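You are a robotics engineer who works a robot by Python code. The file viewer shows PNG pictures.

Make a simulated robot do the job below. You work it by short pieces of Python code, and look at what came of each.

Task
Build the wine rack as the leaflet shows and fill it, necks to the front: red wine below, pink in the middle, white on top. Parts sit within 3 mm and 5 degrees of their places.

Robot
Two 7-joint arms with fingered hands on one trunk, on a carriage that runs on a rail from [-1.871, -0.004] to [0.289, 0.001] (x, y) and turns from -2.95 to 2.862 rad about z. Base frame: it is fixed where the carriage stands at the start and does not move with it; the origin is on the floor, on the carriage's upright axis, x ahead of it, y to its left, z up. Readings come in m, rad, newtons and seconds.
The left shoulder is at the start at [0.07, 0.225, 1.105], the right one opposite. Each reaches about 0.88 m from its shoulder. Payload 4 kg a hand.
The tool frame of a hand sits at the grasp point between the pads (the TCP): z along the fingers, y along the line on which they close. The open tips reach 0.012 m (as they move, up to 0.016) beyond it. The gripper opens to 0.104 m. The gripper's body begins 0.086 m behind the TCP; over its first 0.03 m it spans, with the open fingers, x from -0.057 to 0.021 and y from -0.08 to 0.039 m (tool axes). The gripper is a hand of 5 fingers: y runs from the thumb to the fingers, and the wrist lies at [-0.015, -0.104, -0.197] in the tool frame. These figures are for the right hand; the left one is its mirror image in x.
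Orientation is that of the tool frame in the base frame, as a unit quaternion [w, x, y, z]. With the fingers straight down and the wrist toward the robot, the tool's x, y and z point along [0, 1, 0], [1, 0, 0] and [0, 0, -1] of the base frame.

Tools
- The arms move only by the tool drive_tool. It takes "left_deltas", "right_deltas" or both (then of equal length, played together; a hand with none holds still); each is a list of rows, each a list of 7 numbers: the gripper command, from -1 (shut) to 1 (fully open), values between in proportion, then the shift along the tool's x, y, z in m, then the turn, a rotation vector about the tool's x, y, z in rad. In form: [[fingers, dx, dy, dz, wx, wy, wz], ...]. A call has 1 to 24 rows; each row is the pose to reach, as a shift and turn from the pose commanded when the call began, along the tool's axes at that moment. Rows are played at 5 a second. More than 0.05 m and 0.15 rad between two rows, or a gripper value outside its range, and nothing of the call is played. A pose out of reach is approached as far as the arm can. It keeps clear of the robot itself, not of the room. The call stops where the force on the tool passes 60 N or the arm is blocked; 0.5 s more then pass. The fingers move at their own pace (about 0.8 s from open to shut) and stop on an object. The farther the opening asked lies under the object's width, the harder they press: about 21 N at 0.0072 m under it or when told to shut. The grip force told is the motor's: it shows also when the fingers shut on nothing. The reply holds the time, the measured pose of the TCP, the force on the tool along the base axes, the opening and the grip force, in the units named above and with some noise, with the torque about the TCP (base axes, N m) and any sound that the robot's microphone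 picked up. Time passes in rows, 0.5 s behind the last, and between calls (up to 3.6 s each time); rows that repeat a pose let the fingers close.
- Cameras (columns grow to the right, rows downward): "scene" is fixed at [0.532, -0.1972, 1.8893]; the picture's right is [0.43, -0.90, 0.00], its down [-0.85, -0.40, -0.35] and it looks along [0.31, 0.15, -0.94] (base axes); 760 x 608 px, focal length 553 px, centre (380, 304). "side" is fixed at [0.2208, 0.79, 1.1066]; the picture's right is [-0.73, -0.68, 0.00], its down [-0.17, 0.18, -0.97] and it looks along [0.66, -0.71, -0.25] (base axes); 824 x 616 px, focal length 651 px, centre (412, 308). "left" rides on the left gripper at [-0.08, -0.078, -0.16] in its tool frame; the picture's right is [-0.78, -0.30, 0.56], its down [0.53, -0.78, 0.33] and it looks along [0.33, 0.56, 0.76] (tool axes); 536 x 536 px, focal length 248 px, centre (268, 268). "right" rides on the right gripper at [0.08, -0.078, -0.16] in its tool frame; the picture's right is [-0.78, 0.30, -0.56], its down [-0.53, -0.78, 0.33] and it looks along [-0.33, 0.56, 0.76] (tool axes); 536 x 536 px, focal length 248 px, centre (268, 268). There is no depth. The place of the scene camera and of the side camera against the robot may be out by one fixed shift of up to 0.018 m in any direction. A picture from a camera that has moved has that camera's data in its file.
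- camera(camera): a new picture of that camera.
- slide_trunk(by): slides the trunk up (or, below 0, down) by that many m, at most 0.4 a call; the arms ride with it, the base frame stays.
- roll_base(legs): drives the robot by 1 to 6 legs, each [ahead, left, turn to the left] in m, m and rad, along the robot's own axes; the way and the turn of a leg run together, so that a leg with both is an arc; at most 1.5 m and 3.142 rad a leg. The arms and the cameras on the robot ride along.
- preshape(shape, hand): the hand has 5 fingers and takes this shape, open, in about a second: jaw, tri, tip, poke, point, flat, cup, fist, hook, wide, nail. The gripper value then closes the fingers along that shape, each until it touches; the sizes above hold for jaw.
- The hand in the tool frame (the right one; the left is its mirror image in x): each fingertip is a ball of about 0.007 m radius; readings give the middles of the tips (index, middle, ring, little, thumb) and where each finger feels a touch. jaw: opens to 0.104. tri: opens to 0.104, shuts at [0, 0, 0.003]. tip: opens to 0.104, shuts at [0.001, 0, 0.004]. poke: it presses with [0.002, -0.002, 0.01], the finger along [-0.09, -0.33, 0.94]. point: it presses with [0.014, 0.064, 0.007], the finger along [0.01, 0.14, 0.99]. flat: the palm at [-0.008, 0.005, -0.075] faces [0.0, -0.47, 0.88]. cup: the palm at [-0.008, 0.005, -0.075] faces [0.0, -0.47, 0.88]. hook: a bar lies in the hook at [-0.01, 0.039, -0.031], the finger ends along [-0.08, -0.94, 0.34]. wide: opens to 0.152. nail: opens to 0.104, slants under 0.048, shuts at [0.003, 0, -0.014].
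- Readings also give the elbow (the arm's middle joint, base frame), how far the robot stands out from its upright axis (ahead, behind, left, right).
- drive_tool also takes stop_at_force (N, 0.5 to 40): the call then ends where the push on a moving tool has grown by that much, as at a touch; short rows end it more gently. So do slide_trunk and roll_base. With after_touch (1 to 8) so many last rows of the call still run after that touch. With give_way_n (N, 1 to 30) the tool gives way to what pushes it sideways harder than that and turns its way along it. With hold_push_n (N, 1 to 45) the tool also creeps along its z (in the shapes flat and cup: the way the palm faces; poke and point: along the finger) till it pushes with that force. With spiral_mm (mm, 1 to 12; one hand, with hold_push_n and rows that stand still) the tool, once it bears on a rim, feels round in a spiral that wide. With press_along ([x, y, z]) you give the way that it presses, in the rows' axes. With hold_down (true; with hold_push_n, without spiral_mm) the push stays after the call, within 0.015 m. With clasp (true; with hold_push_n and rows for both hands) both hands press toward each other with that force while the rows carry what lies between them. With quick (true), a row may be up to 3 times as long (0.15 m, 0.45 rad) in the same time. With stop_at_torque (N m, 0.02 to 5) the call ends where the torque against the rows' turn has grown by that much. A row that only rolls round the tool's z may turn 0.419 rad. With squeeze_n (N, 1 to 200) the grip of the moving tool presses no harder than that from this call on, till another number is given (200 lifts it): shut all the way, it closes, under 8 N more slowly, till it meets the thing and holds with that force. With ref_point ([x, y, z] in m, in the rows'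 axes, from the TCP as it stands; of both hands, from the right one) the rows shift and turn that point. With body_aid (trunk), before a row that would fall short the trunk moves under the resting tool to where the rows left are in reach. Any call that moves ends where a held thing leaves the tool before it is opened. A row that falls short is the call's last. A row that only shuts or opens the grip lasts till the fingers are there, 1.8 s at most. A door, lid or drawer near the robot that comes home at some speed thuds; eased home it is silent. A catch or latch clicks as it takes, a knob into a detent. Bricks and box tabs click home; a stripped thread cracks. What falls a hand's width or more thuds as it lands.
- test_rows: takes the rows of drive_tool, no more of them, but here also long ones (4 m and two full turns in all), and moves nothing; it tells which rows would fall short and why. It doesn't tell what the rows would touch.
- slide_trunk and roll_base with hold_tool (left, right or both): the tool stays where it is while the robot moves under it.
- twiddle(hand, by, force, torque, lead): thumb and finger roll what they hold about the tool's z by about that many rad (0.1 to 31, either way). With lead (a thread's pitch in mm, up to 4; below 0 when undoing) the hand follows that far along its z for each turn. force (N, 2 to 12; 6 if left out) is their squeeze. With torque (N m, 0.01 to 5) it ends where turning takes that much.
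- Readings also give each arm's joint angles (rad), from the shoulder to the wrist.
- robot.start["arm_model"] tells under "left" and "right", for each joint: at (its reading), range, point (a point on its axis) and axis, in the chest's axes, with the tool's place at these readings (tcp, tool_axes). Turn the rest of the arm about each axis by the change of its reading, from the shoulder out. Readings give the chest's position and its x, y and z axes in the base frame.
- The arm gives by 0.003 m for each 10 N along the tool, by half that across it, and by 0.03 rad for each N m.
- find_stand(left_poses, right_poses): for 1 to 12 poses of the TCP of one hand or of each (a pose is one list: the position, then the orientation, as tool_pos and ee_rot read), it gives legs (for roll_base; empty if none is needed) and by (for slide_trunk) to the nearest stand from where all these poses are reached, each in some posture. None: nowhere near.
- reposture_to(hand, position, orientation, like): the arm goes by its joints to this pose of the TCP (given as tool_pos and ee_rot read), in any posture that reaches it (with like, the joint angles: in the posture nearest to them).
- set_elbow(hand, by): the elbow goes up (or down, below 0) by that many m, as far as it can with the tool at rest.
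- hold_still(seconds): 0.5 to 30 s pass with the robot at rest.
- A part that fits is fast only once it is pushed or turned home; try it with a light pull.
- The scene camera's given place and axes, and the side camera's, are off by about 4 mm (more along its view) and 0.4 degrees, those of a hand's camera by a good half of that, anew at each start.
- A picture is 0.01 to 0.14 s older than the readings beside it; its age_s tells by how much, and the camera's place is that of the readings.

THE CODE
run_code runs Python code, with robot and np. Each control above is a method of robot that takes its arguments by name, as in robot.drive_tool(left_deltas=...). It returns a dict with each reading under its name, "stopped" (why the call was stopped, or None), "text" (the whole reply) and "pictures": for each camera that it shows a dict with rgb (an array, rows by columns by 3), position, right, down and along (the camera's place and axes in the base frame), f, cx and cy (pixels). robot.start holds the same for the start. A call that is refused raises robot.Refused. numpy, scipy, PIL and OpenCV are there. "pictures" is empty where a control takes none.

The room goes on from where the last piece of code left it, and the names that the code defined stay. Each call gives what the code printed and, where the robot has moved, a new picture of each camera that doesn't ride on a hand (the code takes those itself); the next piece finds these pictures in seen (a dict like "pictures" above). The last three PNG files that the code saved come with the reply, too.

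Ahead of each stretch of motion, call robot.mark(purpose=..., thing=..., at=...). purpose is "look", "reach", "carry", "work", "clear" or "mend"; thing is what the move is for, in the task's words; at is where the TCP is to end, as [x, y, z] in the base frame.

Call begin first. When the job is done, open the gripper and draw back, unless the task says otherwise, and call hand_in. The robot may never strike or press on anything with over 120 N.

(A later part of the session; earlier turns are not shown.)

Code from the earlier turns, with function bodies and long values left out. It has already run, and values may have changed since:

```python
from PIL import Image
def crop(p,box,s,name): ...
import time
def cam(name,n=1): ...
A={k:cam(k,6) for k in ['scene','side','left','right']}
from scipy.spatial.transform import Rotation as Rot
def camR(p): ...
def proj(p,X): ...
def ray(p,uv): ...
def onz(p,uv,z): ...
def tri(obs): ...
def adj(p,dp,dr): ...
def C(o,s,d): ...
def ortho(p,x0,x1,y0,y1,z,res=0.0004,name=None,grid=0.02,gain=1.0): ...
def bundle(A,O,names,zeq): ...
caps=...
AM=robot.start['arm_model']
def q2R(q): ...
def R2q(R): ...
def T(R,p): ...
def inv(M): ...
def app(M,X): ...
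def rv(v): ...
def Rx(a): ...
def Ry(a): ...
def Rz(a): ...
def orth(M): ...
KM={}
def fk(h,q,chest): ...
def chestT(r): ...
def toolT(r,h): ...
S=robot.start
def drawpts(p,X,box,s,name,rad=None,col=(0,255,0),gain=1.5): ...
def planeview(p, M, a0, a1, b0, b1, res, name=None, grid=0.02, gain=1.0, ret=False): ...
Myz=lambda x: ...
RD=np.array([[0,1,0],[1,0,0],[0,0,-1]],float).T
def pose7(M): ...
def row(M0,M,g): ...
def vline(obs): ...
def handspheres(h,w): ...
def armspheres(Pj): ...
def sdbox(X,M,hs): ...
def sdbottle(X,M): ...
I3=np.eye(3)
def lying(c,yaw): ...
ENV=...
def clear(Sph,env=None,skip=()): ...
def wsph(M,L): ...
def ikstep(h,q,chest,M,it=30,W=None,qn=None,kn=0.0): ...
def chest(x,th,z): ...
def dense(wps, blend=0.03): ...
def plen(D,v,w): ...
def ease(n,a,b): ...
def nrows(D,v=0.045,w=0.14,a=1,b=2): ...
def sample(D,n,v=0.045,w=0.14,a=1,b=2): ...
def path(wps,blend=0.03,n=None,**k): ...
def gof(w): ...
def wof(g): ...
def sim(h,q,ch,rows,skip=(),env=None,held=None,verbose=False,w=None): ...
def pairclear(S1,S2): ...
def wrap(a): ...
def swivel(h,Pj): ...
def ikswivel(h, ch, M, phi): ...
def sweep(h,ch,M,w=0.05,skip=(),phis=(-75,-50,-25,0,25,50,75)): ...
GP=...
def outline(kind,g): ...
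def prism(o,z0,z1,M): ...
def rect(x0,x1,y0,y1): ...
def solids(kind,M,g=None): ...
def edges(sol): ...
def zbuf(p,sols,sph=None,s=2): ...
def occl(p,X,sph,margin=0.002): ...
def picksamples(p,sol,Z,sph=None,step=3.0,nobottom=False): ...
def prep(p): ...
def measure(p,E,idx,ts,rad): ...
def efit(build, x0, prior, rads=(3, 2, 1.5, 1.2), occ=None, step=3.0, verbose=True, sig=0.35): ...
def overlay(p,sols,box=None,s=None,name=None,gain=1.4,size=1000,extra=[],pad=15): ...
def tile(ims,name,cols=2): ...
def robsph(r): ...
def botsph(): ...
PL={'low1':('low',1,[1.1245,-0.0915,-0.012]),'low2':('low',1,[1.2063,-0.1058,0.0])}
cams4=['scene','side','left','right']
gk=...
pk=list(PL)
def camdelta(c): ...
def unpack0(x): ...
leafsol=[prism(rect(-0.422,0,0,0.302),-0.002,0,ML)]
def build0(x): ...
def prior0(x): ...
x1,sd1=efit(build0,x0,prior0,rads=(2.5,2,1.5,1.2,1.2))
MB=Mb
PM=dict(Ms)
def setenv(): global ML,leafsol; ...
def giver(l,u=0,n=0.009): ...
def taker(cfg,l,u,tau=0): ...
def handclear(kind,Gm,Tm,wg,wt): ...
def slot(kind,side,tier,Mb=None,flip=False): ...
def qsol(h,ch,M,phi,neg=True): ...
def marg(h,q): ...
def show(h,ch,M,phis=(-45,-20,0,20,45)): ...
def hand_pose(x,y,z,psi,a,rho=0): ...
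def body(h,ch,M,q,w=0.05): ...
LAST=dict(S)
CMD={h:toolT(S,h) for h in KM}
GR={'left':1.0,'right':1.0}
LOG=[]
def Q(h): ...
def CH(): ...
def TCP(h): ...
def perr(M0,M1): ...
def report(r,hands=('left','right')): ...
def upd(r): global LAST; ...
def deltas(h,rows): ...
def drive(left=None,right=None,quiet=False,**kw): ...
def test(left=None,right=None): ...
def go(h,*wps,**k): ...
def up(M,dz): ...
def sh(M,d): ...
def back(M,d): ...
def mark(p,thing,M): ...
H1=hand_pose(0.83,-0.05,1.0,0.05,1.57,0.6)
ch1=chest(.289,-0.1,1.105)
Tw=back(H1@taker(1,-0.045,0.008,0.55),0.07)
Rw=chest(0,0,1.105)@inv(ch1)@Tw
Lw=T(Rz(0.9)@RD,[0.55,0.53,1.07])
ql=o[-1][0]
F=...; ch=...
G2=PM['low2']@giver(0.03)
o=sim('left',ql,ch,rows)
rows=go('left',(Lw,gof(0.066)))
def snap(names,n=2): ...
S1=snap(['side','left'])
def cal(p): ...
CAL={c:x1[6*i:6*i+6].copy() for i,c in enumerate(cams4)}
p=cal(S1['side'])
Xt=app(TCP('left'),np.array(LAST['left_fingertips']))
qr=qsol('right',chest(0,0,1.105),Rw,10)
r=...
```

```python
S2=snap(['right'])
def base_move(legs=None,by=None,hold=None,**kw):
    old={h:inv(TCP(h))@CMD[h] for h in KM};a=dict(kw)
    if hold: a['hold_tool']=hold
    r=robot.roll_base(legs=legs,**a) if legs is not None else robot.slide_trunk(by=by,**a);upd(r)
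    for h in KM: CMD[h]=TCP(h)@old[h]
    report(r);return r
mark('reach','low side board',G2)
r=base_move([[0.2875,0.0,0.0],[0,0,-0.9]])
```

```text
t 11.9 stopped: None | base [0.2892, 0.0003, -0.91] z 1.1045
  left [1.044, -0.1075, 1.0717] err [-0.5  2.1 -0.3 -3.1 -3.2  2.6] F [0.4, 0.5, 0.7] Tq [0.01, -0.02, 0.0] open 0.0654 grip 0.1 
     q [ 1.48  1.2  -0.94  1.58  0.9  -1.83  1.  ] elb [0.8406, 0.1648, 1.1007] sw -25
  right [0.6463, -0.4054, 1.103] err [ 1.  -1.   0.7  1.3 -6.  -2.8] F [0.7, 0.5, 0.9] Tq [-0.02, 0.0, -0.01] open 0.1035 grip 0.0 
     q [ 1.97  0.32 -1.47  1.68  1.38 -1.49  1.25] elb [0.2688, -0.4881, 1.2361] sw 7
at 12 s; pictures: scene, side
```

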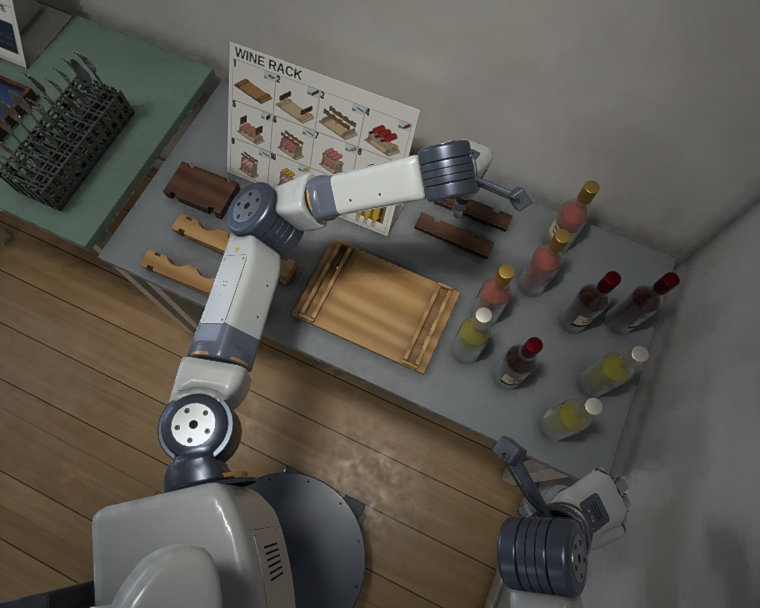

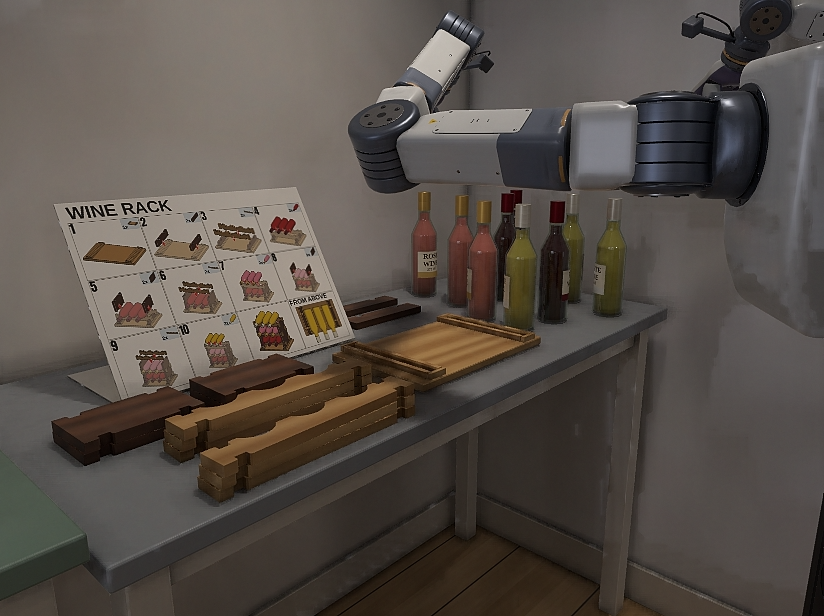

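```python
S3=snap(['left','right'])
G2=PM['low2']@giver(0.03,0,0.006)
rows=go('left',(sh(G2,[-0.03,0.015,0.19]),gof(.066)),(up(G2,0.045),gof(.066)),blend=0.08)
o=sim('left',Q('left'),CH(),rows);t=test(left=rows)
if 'every row' in t['text']:
    r=drive(left=rows);S4=snap(['left'])
    sols=solids('base',MB)+[q for k in PM for q in solids(PL[k][0],PM[k])]
    tile([overlay(cal(s),sols,(0,0,536,536),1.5) for s in(S3['left'],S3['right'],S4['left'])],'a.png')
```

```text
left n 9 err 0.0000 lim 0.23 | hand 0.034 low2 s10 r8 | arm 0.099 P1 s9 r8 | q [ 1.19  0.89 -1.05  0.73  0.79 -1.06  0.82] elb [0.84 0.07 1.03]
test: ['every row is in reach']
t 14.3 stopped: None | base [0.2891, 0.0003, -0.911] z 1.1065
  * left joints allow a turn about the tool's z of : [0.873, -0.524]
  left [1.2043, -0.1344, 0.8154] err [ 1.9  0.5 -0.8 -2.8 -5.7 -1.3] F [-0.2, 0.1, 0.3] Tq [-0.05, -0.02, -0.03] open 0.0654 grip 0.1 
     q [ 1.17  0.89 -1.01  0.74  0.77 -1.06  0.82] elb [0.84, 0.0689, 1.0265] sw -18
at 14 s; pictures: scene, side, a.png
```

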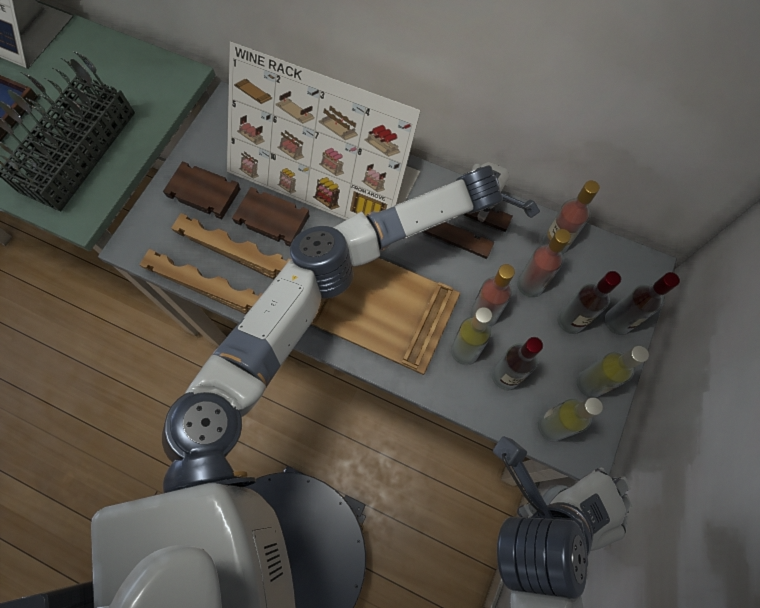

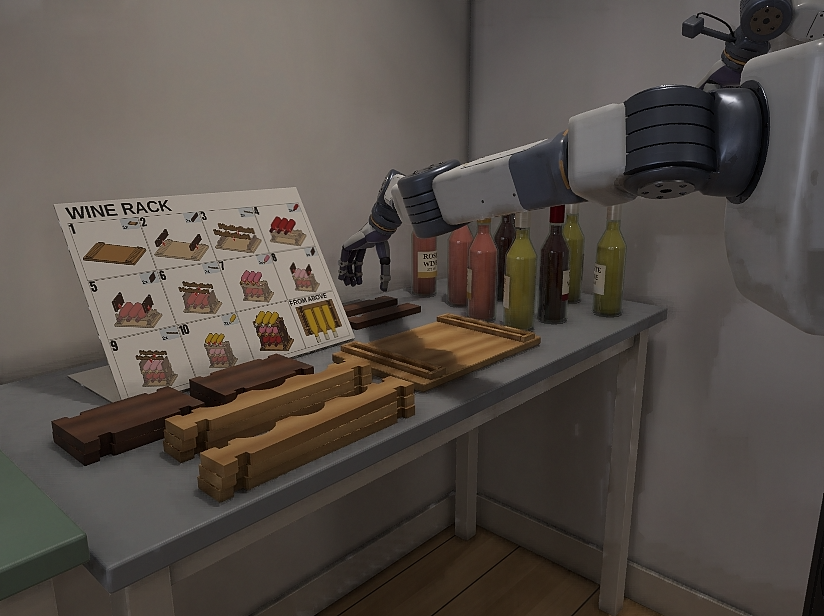

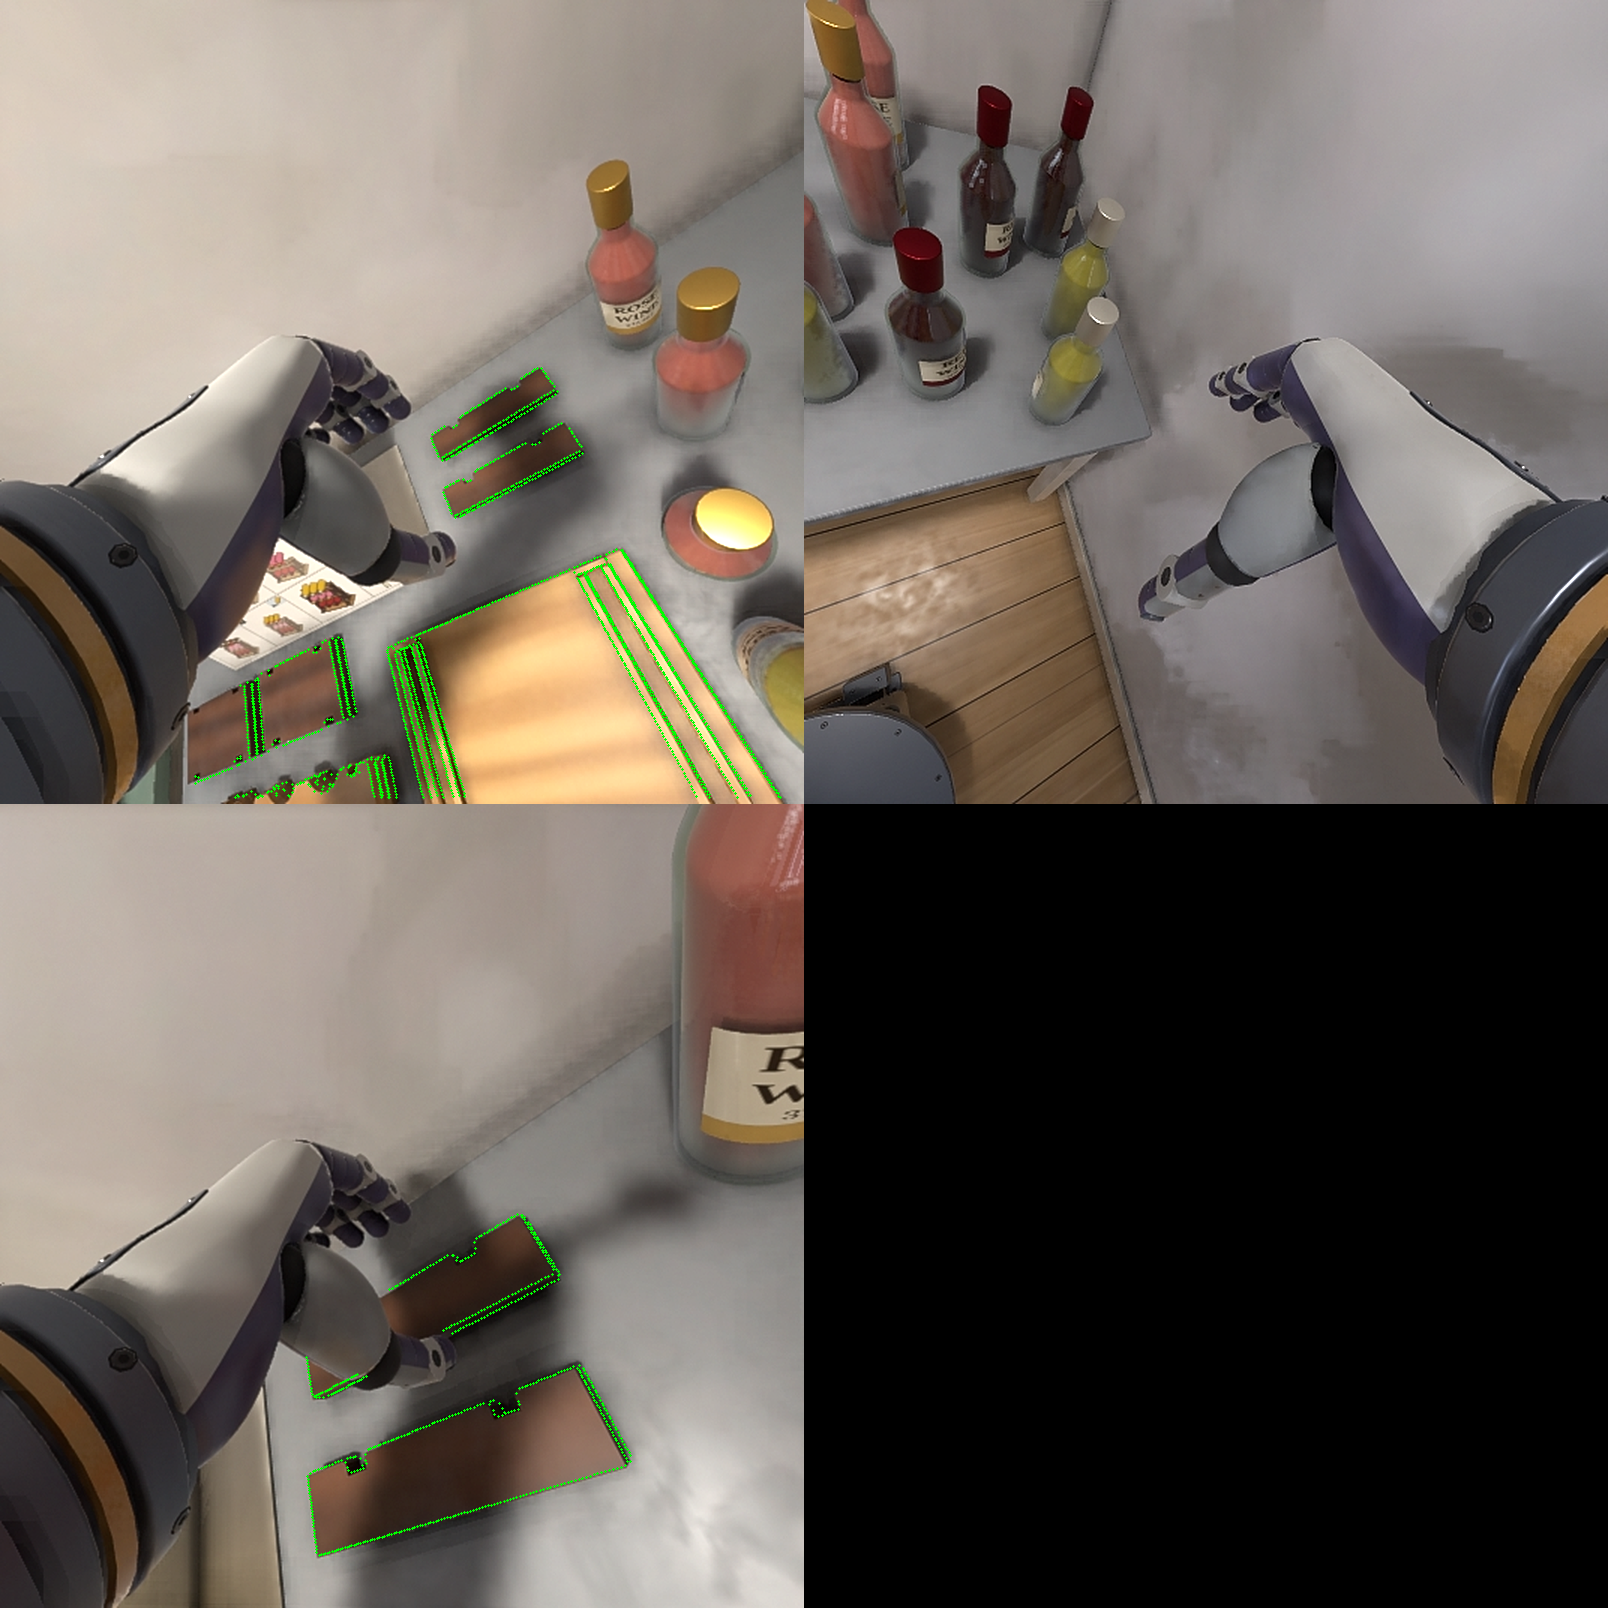

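```python
def calx(p,c6,n6=None):
    c=p['name']
    if c in('scene','side'): q=adj(p,c6[:3],c6[3:])
    else: R=camR(p).T;q=adj(p,R@c6[:3],R@c6[3:])
    if n6 is not None: q=adj(q,n6[:3],n6[3:])
    return q
def attach(p):
    prep(p)
    if 'sph' not in p: p['sph']=np.r_[robsph(p['state']),botsph()]
    return p
PICS=[attach(p) for p in[A['scene'],A['side'],A['left'],A['right'],S1['left'],S2['right'],S3['left'],S4['left']]]
xg0=np.r_[np.concatenate([CAL[c] for c in cams4]),x1[24:],np.zeros(6*6)];ng=len(x1)
def unpackg(x):
    ps=[calx(p,x[6*cams4.index(p['name']):][:6],x[ng+6*(i-2):][:6] if i>=2 else None) for i,p in enumerate(PICS)]
    g=dict(zip(gk,x[24:24+len(gk)]));o=24+len(gk);zt=x[o];Mb=T(Rz(x[o+3]),[x[o+1],x[o+2],zt+g['bt']]);o+=4
    Ms={k:lying([x[o+3*i],x[o+3*i+1],zt+(PL[k][1]-.5)*g['t']],x[o+3*i+2]) for i,k in enumerate(pk)}
    return ps,g,zt,Mb,Ms
def buildg(x):
    ps,g,zt,Mb,Ms=unpackg(x)
    return ps,[(solids('base',Mb,g),False)]+[(solids(PL[k][0],Ms[k],g),PL[k][1]>1) for k in pk],leafsol
def priorg(x):
    n=x[ng:].reshape(-1,6);return np.r_[prior0(x[:ng]),n[:,:3].ravel()/0.0006,n[:,3:].ravel()/0.002]
t0=time.time();xg,sdg=efit(buildg,xg0,priorg,rads=(3,2,1.5,1.2));print(time.time()-t0)
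ps,g1,zt,Mb,Ms=unpackg(xg)
print(xg[:24].reshape(4,6));print(xg[ng:].reshape(-1,6));print({k:(round(float(v)*1000,2),round(float(s)*1000,2)) for (k,v),s in zip(g1.items(),sdg[24:])});o=24+len(gk);print(xg[o:o+4],sdg[o:o+4]);print(dict(zip(pk,xg[o+4:ng].reshape(-1,3))))
sols=[q for s,nb in buildg(xg)[1] for q in s]
overlay(ps[-1],sols,(190,260,440,510),5,'a.png',gain=2);crop(S4['left'],(280,280,400,430),10,'b.png');overlay(ps[-2],sols,(250,350,536,536),5,'c.png',gain=1);
```

```text
fit: [(1288, 0.16), (1561, 0.19), (887, 0.26), (835, 0.23), (458, 0.22), (1017, 0.18), (1189, 0.24), (316, 0.11)]
14.460631608963013
[[-0.0006  0.0064  0.0067  0.003   0.0081  0.0027]
 [-0.0034  0.0059  0.0022  0.0021 -0.0002 -0.0016]
 [ 0.001   0.0003 -0.0012  0.0005 -0.0005 -0.0045]
 [-0.0013 -0.0014  0.0003  0.0002 -0.0015  0.0001]]
[[-0.0001  0.0001 -0.0001 -0.0006 -0.0012  0.0003]
 [ 0.0003  0.0001 -0.0001  0.0008 -0.0009 -0.0001]
 [ 0.     -0.0003  0.0001 -0.0015  0.0009 -0.0001]
 [-0.0002  0.     -0.     -0.0004  0.0011  0.0005]
 [ 0.     -0.0002  0.0003 -0.0002 -0.0011  0.0019]
 [ 0.0001  0.0001 -0.0002 -0.     -0.0004 -0.0007]]
{'t': (13.57, 0.06), 'nw': (14.17, 0.3), 'nm': (17.3, 0.3), 'nd': (7.72, 0.13), 'nc': (2.99, 0.88), 'railL': (290.66, 0.42), 'railH': (42.16, 0.2), 'tallL': (149.93, 0.33), 'tallH': (89.5, 0.27), 'lowL': (179.22, 0.41), 'lowH': (39.62, 0.13), 'sy': (120.43, 0.14), 'sx': (49.85, 0.17), 'scw': (26.13, 0.43), 'scd': (14.71, 0.31), 'pitch': (74.11, 0.34), 'bL': (199.36, 0.32), 'bW': (308.46, 0.39), 'bt': (12.95, 0.19), 'rh': (9.59, 0.17), 'gw': (18.45, 0.14), 'rw': (7.53, 0.1), 'gl': (184.06, 0.39)}
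[ 0.7581  0.8951 -0.0027  0.0052] [0.0014 0.001  0.001  0.0012]
{'low1': array([ 1.1197, -0.0901, -0.008 ]), 'low2': array([ 1.2003, -0.1037,  0.002 ]), 'r1_1': array([0.7745, 0.3562, 0.0086]), 'r2_1': array([ 0.8751,  0.3411, -0.0212]), 'r1_2': array([0.7759, 0.3545, 0.0453]), 'r2_2': array([0.8743, 0.3399, 0.0026]), 'r1_3': array([0.775 , 0.353 , 0.0487]), 'r2_3': array([0.8758, 0.338 , 0.0181]), 'tA_1': array([0.9764, 0.4885, 0.0225]), 'tB_1': array([0.9833, 0.3076, 0.014 ]), 'tA_2': array([0.9757, 0.4871, 0.0358]), 'tB_2': array([0.9828, 0.306 , 0.025 ])}
at 14 s; pictures: a.png, b.png, c.png
```

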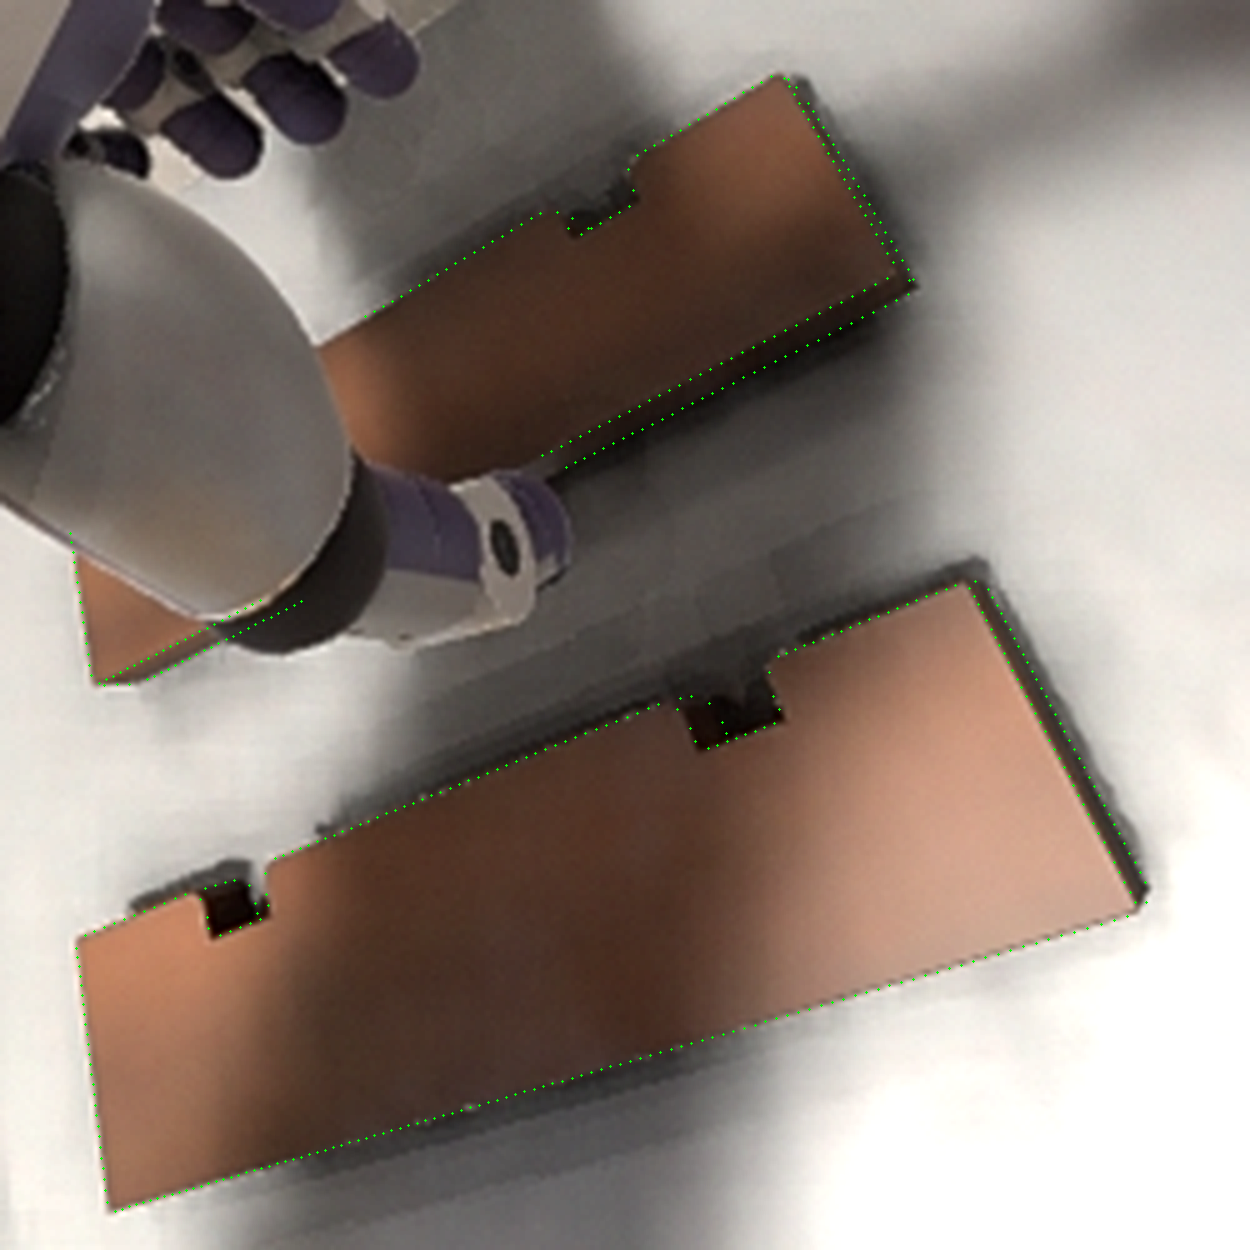

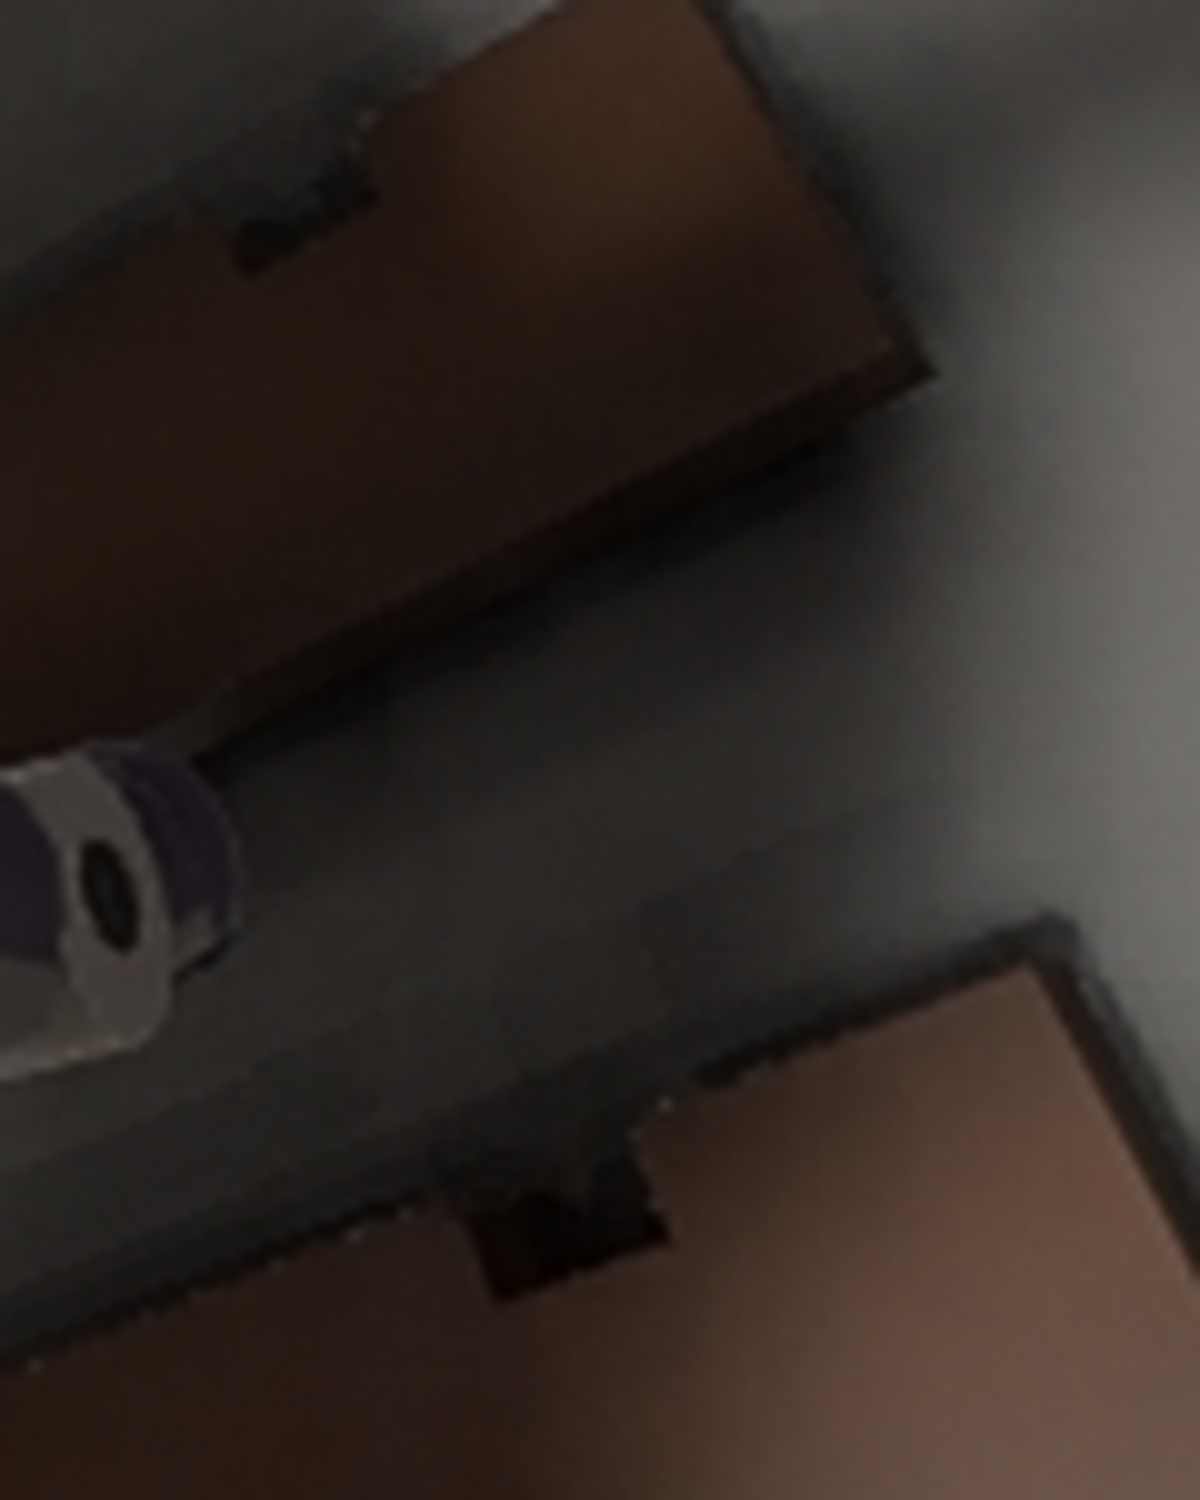

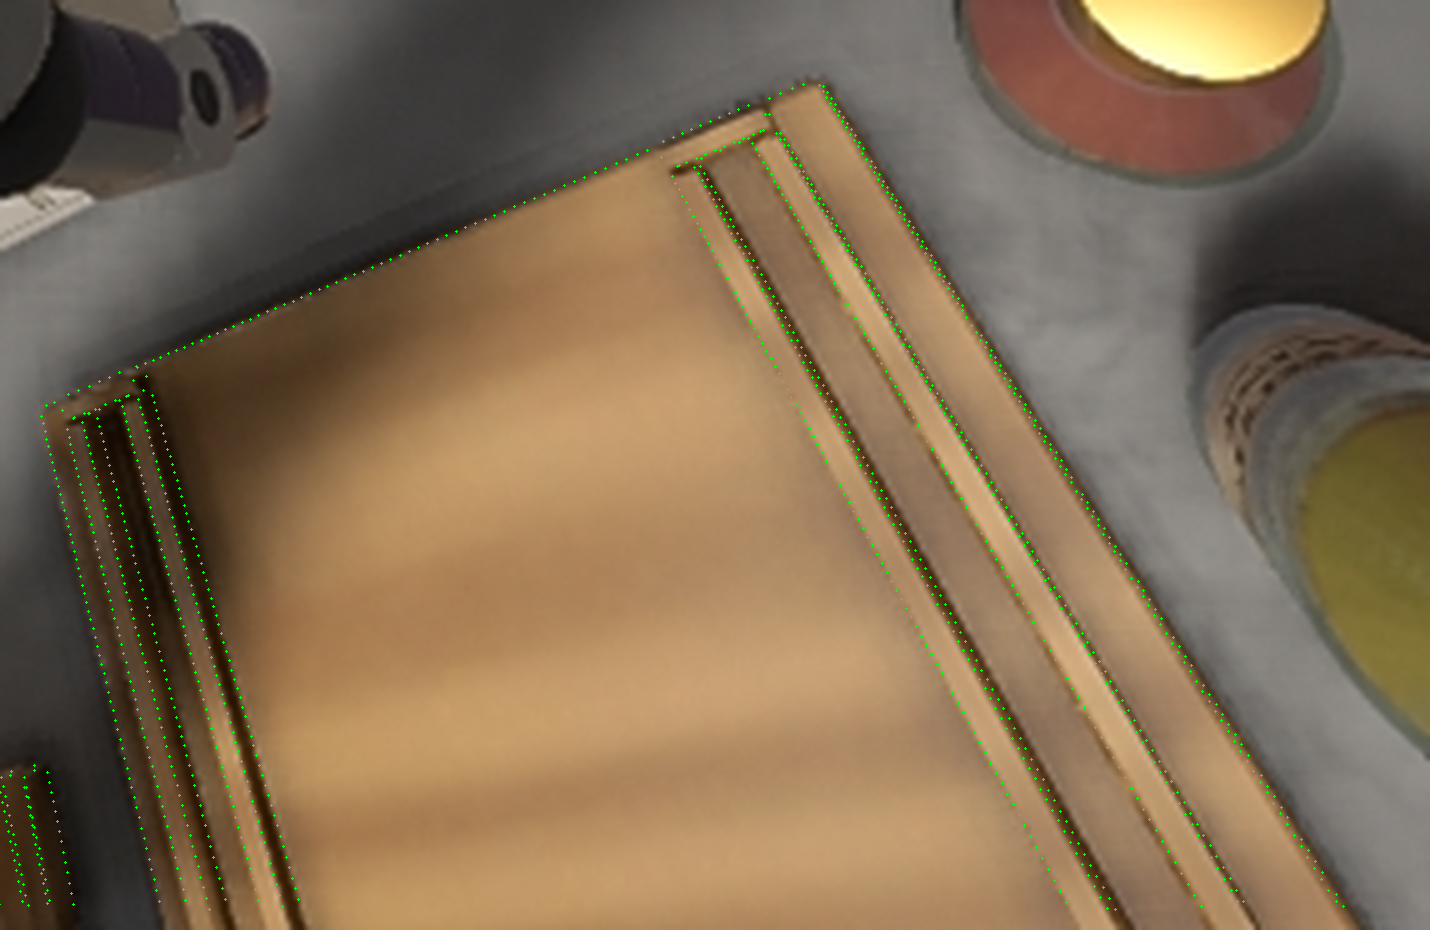

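```python
GP.update({k:float(v) for k,v in g1.items()});GP.update(nw=0.0148,nm=0.0185,nc=0.002,nd=0.008);ZT=zt;MB=Mb;PM=dict(Ms);B=dict(zip(cams4,ps[:4]));CAL={c:xg[6*i:6*i+6].copy() for i,c in enumerate(cams4)}
setenv();BOT={k:onz(B['scene'],caps[k],ZT+.236)[:2] for k in caps}
for k in BOT: ENV[k]=('bottle',T(I3,[*BOT[k],ZT]),None)
def aim(h,M,k=1.0):
    # command that should bring the measured TCP to M
    e=TCP(h)[:3,3]-CMD[h][:3,3];dR=Rot.from_matrix(TCP(h)[:3,:3]@CMD[h][:3,:3].T).as_rotvec()
    return T(rv(-k*dR)@M[:3,:3],M[:3,3]-k*e)
def line(h,M,n,g=None):
    g=GR[h] if g is None else g
    return path([(CMD[h],GR[h]),(M,g)],n=n,a=0,b=min(2,n-1))
G2=PM['low2']@giver(0.03,0,0.003)
mark('reach','low side board',G2)
r=drive(left=line('left',aim('left',G2,0.7),5),stop_at_force=3);print(r['text'][:300]);print(G2[:3,3],r['left_fingertips'])
```

```text
{'TL': array([1.1983, 0.4682, 1.0224]), 'TR': array([1.2039, 0.0482, 1.0242]), 'BR': array([1.0553, 0.0453, 0.7624])}
t 16.9 stopped: stopped in row 5 (left hand): the force on the tool changed by as much as was asked; the commanded pose now lies on the row's line, as far along as the tool got | base [0.2891, 0.0003, -0.911] z 1.1065
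  * left joints allow a turn about the tool's z of : [0.698, -0.524]
  * stopped in row 5 (left hand) : the force on the tool changed by as much as was asked; the commanded pose now lies on the row's line, as far along as the tool got
  left [1.2015, -0.1333, 0.7711] err [0. 0. 0. 0. 0. 0.] F [0.3, 0.2, 0.7] Tq [-0.01, 0.03, -0.04] open 0.0651 grip 0.0 
     q [ 1.1   0.86 -1.    0.68  0.76 -0.98  0.84] elb [0.8359, 0.0634, 1.0074] sw -17
t: 16.9
left_tool_pos: [1.2015, -0.1333, 0.7711]
left_ee_rot: [0.002, 0.707, 0.707, 0.001]
left_ft_force: [0.3, 0.2, 0.7]
left_wrist_torque: [-0.01, 0.03, -0.04]
left_opening: 0.0651
left_grip_force: 0.0
left_shape: jaw
left_fingertips: [[-0.0062, 0.0399, 0.0038], [0.011, 0.0403, 0.0038], [0.027, 0.
[ 1.2003 -0.1337  0.7679] [[-0.0062, 0.0399, 0.0038], [0.011, 0.0403, 0.0038], [0.027, 0.0406, -0.0004], [0.0433, 0.0423, -0.0121], [0.0007, -0.0412, 0.0033]]
at 17 s; pictures: scene, side
```

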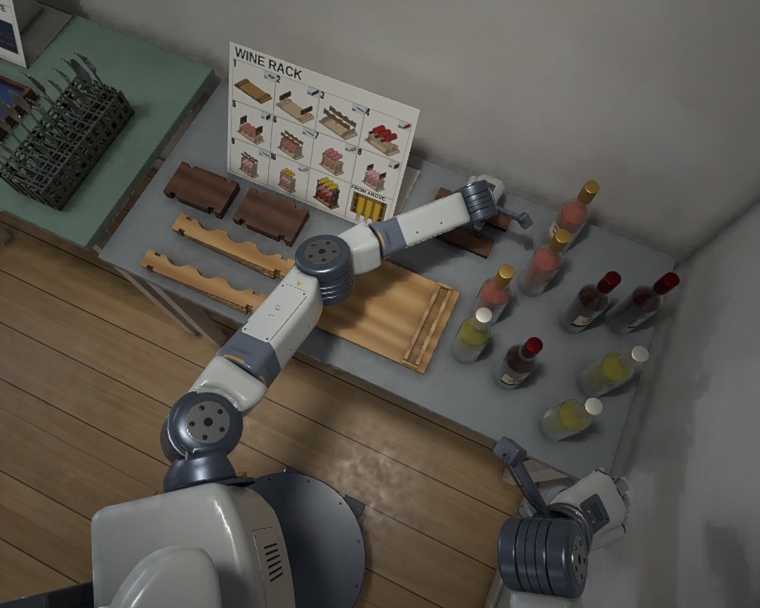

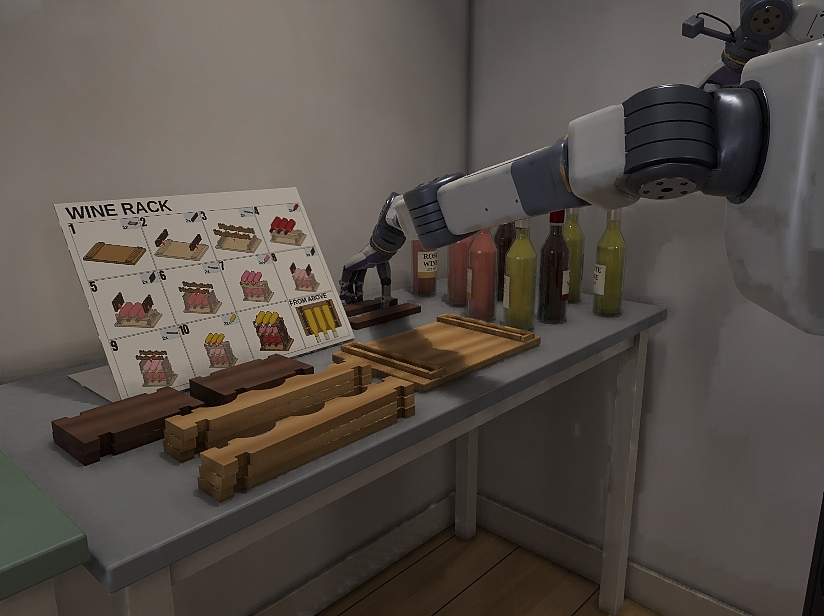

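```python
r=drive(left=[(up(CMD['left'],0.0005),-1.0)]*3);print(r['text'])
S5=snap(['left']);crop(S5['left'],(170,180,430,480),4,'a.png')
```

```text
t 18.3 stopped: None | base [0.2891, 0.0003, -0.911] z 1.1066
  * left_mean force : [-0.01, 0.03, 0.46]
  * left_touch : [[-0.0068, 0.0198, 0.0061], [0.0086, 0.0189, 0.0065], [0.0274, 0.0169, -0.0001], None, [0.0001, -0.0231, 0.0029]]
  * right_mean force : [-0.04, 0.03, -0.12]
  * left joints allow a turn about the tool's z of : [0.698, -0.524]
  left [1.2011, -0.1318, 0.7714] err [-0.4  1.5 -0.2 -1.4 -1.4 -0. ] F [0.8, -0.1, 0.5] Tq [0.02, 0.01, -0.02] open 0.0368 grip 11.7 
     q [ 1.1   0.86 -1.    0.69  0.76 -0.98  0.84] elb [0.8348, 0.064, 1.0067] sw -17
t: 18.3
left_tool_pos: [1.2011, -0.1318, 0.7714]
left_ee_rot: [0.003, 0.707, 0.707, 0.001]
left_ft_force: [0.8, -0.1, 0.5]
left_mean force: [-0.01, 0.03, 0.46]
left_wrist_torque: [0.02, 0.01, -0.02]
left_opening: 0.0368
left_grip_force: 11.7
left_shape: jaw
left_fingertips: [[-0.0058, 0.023, 0.0038], [0.0109, 0.0232, 0.0041], [0.0271, 0.023, 0.0002], [0.0417, 0.0428, -0.013], [0.0002, -0.0283, 0.0031]]
left_touch: [[-0.0068, 0.0198, 0.0061], [0.0086, 0.0189, 0.0065], [0.0274, 0.0169, -0.0001], -, [0.0001, -0.0231, 0.0029]]
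left_joint angles: [1.1, 0.86, -1.0, 0.689, 0.757, -0.979, 0.84]
left_elbow: [0.8348, 0.064, 1.0067]
right_tool_pos: [0.6443, -0.4051, 1.1022]
right_ee_rot: [-0.01, 0.919, 0.394, 0.023]
right_ft_force: [-0.6, -0.4, 0.0]
right_mean force: [-0.04, 0.03, -0.12]
right_wrist_torque: [-0.03, 0.03, -0.01]
right_opening: 0.1035
right_grip_force: 0.0
right_shape: jaw
right_fingertips: [[0.0059, 0.0579, 0.0028], [-0.0111, 0.0593, 0.0036], [-0.0283, 0.0591, 0.0003], [-0.0426, 0.0568, -0.0189], [-0.0003, -0.0595, 0.0026]]
right_joint angles: [1.969, 0.325, -1.471, 1.682, 1.379, -1.491, 1.251]
right_elbow: [0.268, -0.4893, 1.2348]
left joints allow a turn about the tool's z of: [0.698, -0.524]
trunk travel left (down, up): [-0.601, 0.339]
robot x, y, heading: [0.2891, 0.0003, -0.911]
stands out: [0.708, 1.555, 0.709, 1.959]
chest position: [0.2879, 0.0007, 1.1066]
chest axes: [[0.6134, -0.7898, 0.0001], [0.7898, 0.6134, 0.0], [-0.0001, 0.0001, 1.0]]
at 18 s; pictures: scene, side, a.png
```

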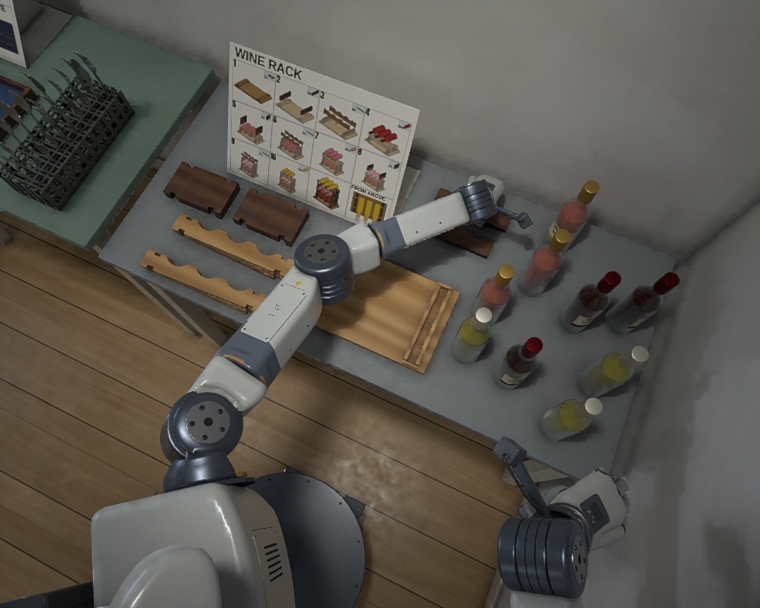

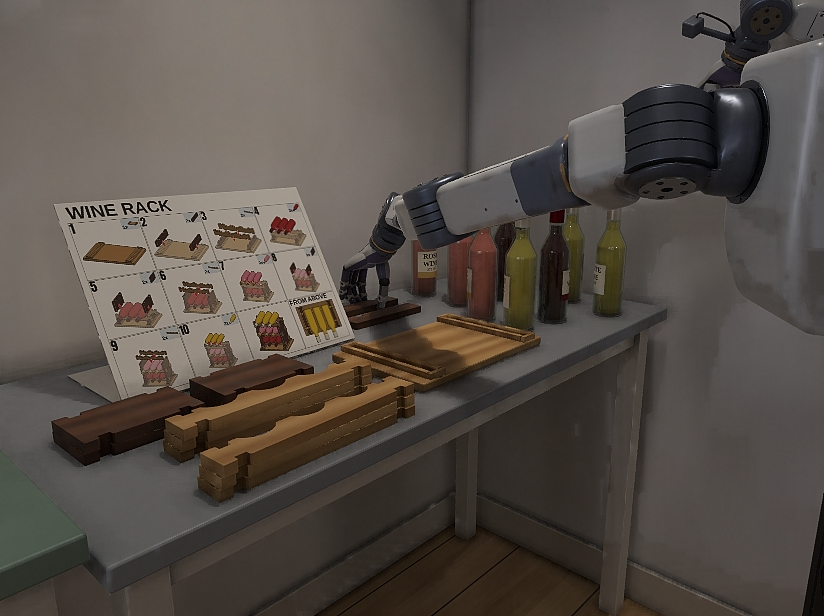

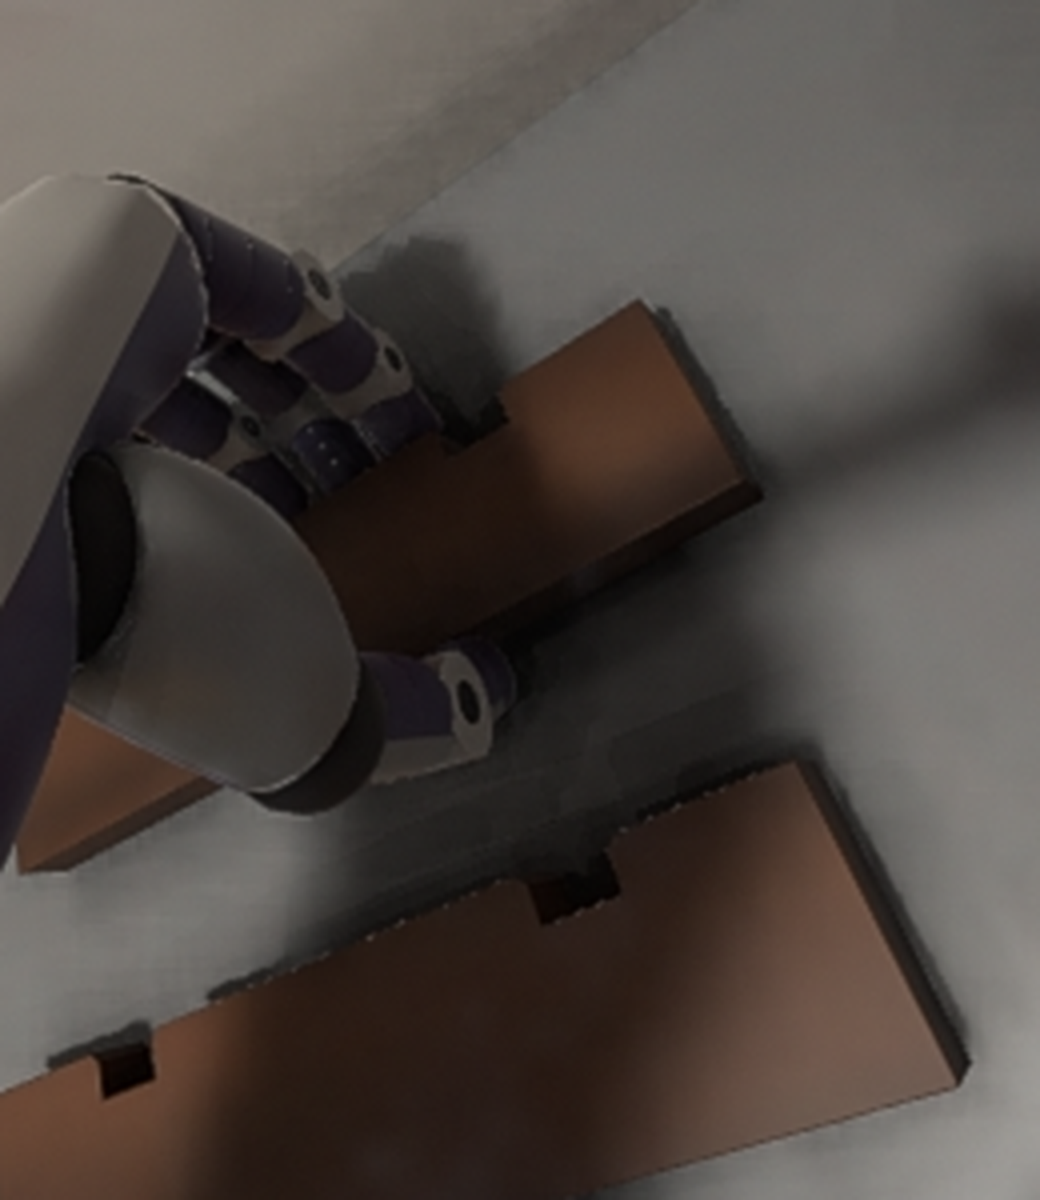

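```python
def partsph(kind):
    Lh=GP[kind+'L']/2-0.006;H=GP[kind+'H']/2-0.006
    return np.array([[x,y,0,0.0075] for x in np.linspace(-Lh,Lh,int(2*Lh/0.014)+1) for y in(-H,H)]+[[x,y,0,0.0075] for x in(-Lh,Lh) for y in np.linspace(-H,H,5)])
HELD={'left':inv(TCP('left'))@PM['low2']};ENV.pop('low2')
M0=CMD['left'];Ma=T(Ry(-0.5)@RD,[1.08,-0.07,0.92])
rows=go('left',(up(M0,0.06),-1),(Ma,-1),blend=0.05,v=0.035,a=2)
o=sim('left',Q('left'),CH(),rows[1:],held=wsph(HELD['left'],partsph('low')),w=0.04);t=test(left=rows)
q=o[-1][0]
for th in np.linspace(-0.91,-0.1,5):
    ch=chest(.289,th,1.105);q,e=ikstep('left',q,ch,Ma);Mr=ch@inv(CH())@TCP('right');bl=body('left',ch,Ma,q);br=body('right',ch,Mr,Q('right'),0.104)
    print(th,q,marg('left',q),clear(bl),clear(br),pairclear(np.r_[bl,wsph(Ma@HELD['left'],partsph('low'))],br))
mark('carry','low side board',H1@giver(0.03))
r=drive(left=rows);print(r.get('left_touch'))
S6=snap(['left']);crop(S6['left'],(170,180,430,480),3,'a.png')
```

```text
left n 8 err 0.0000 lim 0.60 | hand 0.014 leaflet s70 r5 | arm 0.098 P1 s9 r0 | q [ 0.9   1.46 -1.04  1.91  0.3  -1.32  1.58] elb [0.8  0.25 1.08]
test: ['every row is in reach']
-0.91 [ 0.8979  1.459  -1.0374  1.9137  0.3008 -1.328   1.5766] 0.5995219414341217 (0.04405247875687077, 'W1', 68) (0.03605092183953669, 'wallR', 73) 0.3412817264396673
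-0.7075 [ 1.0013  1.0808 -1.0168  1.7729  0.2105 -1.3773  1.3817] 0.6298708815167358 (0.04405247875687077, 'W1', 68) (0.041947221270908955, 'wallR', 73) 0.2239553238833449
-0.505 [ 1.106   0.7421 -1.0726  1.591   0.1487 -1.3463  1.2741] 0.6608724586038583 (0.04405247875687077, 'W1', 68) (0.06750237525766274, 'wallR', 73) 0.11257533459422081
-0.3025 [ 1.1887  0.4241 -1.1389  1.3688  0.1209 -1.26    1.2151] 0.7470816563343257 (0.04405247875687077, 'W1', 68) (0.10413246952206112, 'W1', 20) 0.034207400698594695
-0.1 [ 1.2544  0.1056 -1.1956  1.0969  0.119  -1.1272  1.1731] 0.5070610996726925 (0.04405247875687077, 'W1', 68) (0.17265116055246593, 'wallR', 73) -0.004368899282993889
t 20.6 stopped: None | base [0.2891, 0.0003, -0.911] z 1.1065
  * left_touch : [[-0.0064, 0.0186, 0.0043], [0.011, 0.0178, 0.0046], [0.0274, 0.0178, -0.0003], None, [0.0002, -0.0209, 0.0033]]
  * left joints allow a turn about the tool's z of : [1.047, -1.745]
  left [1.0782, -0.069, 0.9217] err [-1.8  1.   1.7 -0.7  2.5  2.7] F [0.2, 0.2, -1.0] Tq [-0.08, 0.03, 0.01] open 0.0331 grip 21.0 
     q [ 0.85  1.46 -0.99  1.92  0.3  -1.33  1.57] elb [0.8016, 0.2536, 1.0801] sw 1
[[-0.0064, 0.0186, 0.0043], [0.011, 0.0178, 0.0046], [0.0274, 0.0178, -0.0003], None, [0.0002, -0.0209, 0.0033]]
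at 21 s; pictures: scene, side, a.png
```

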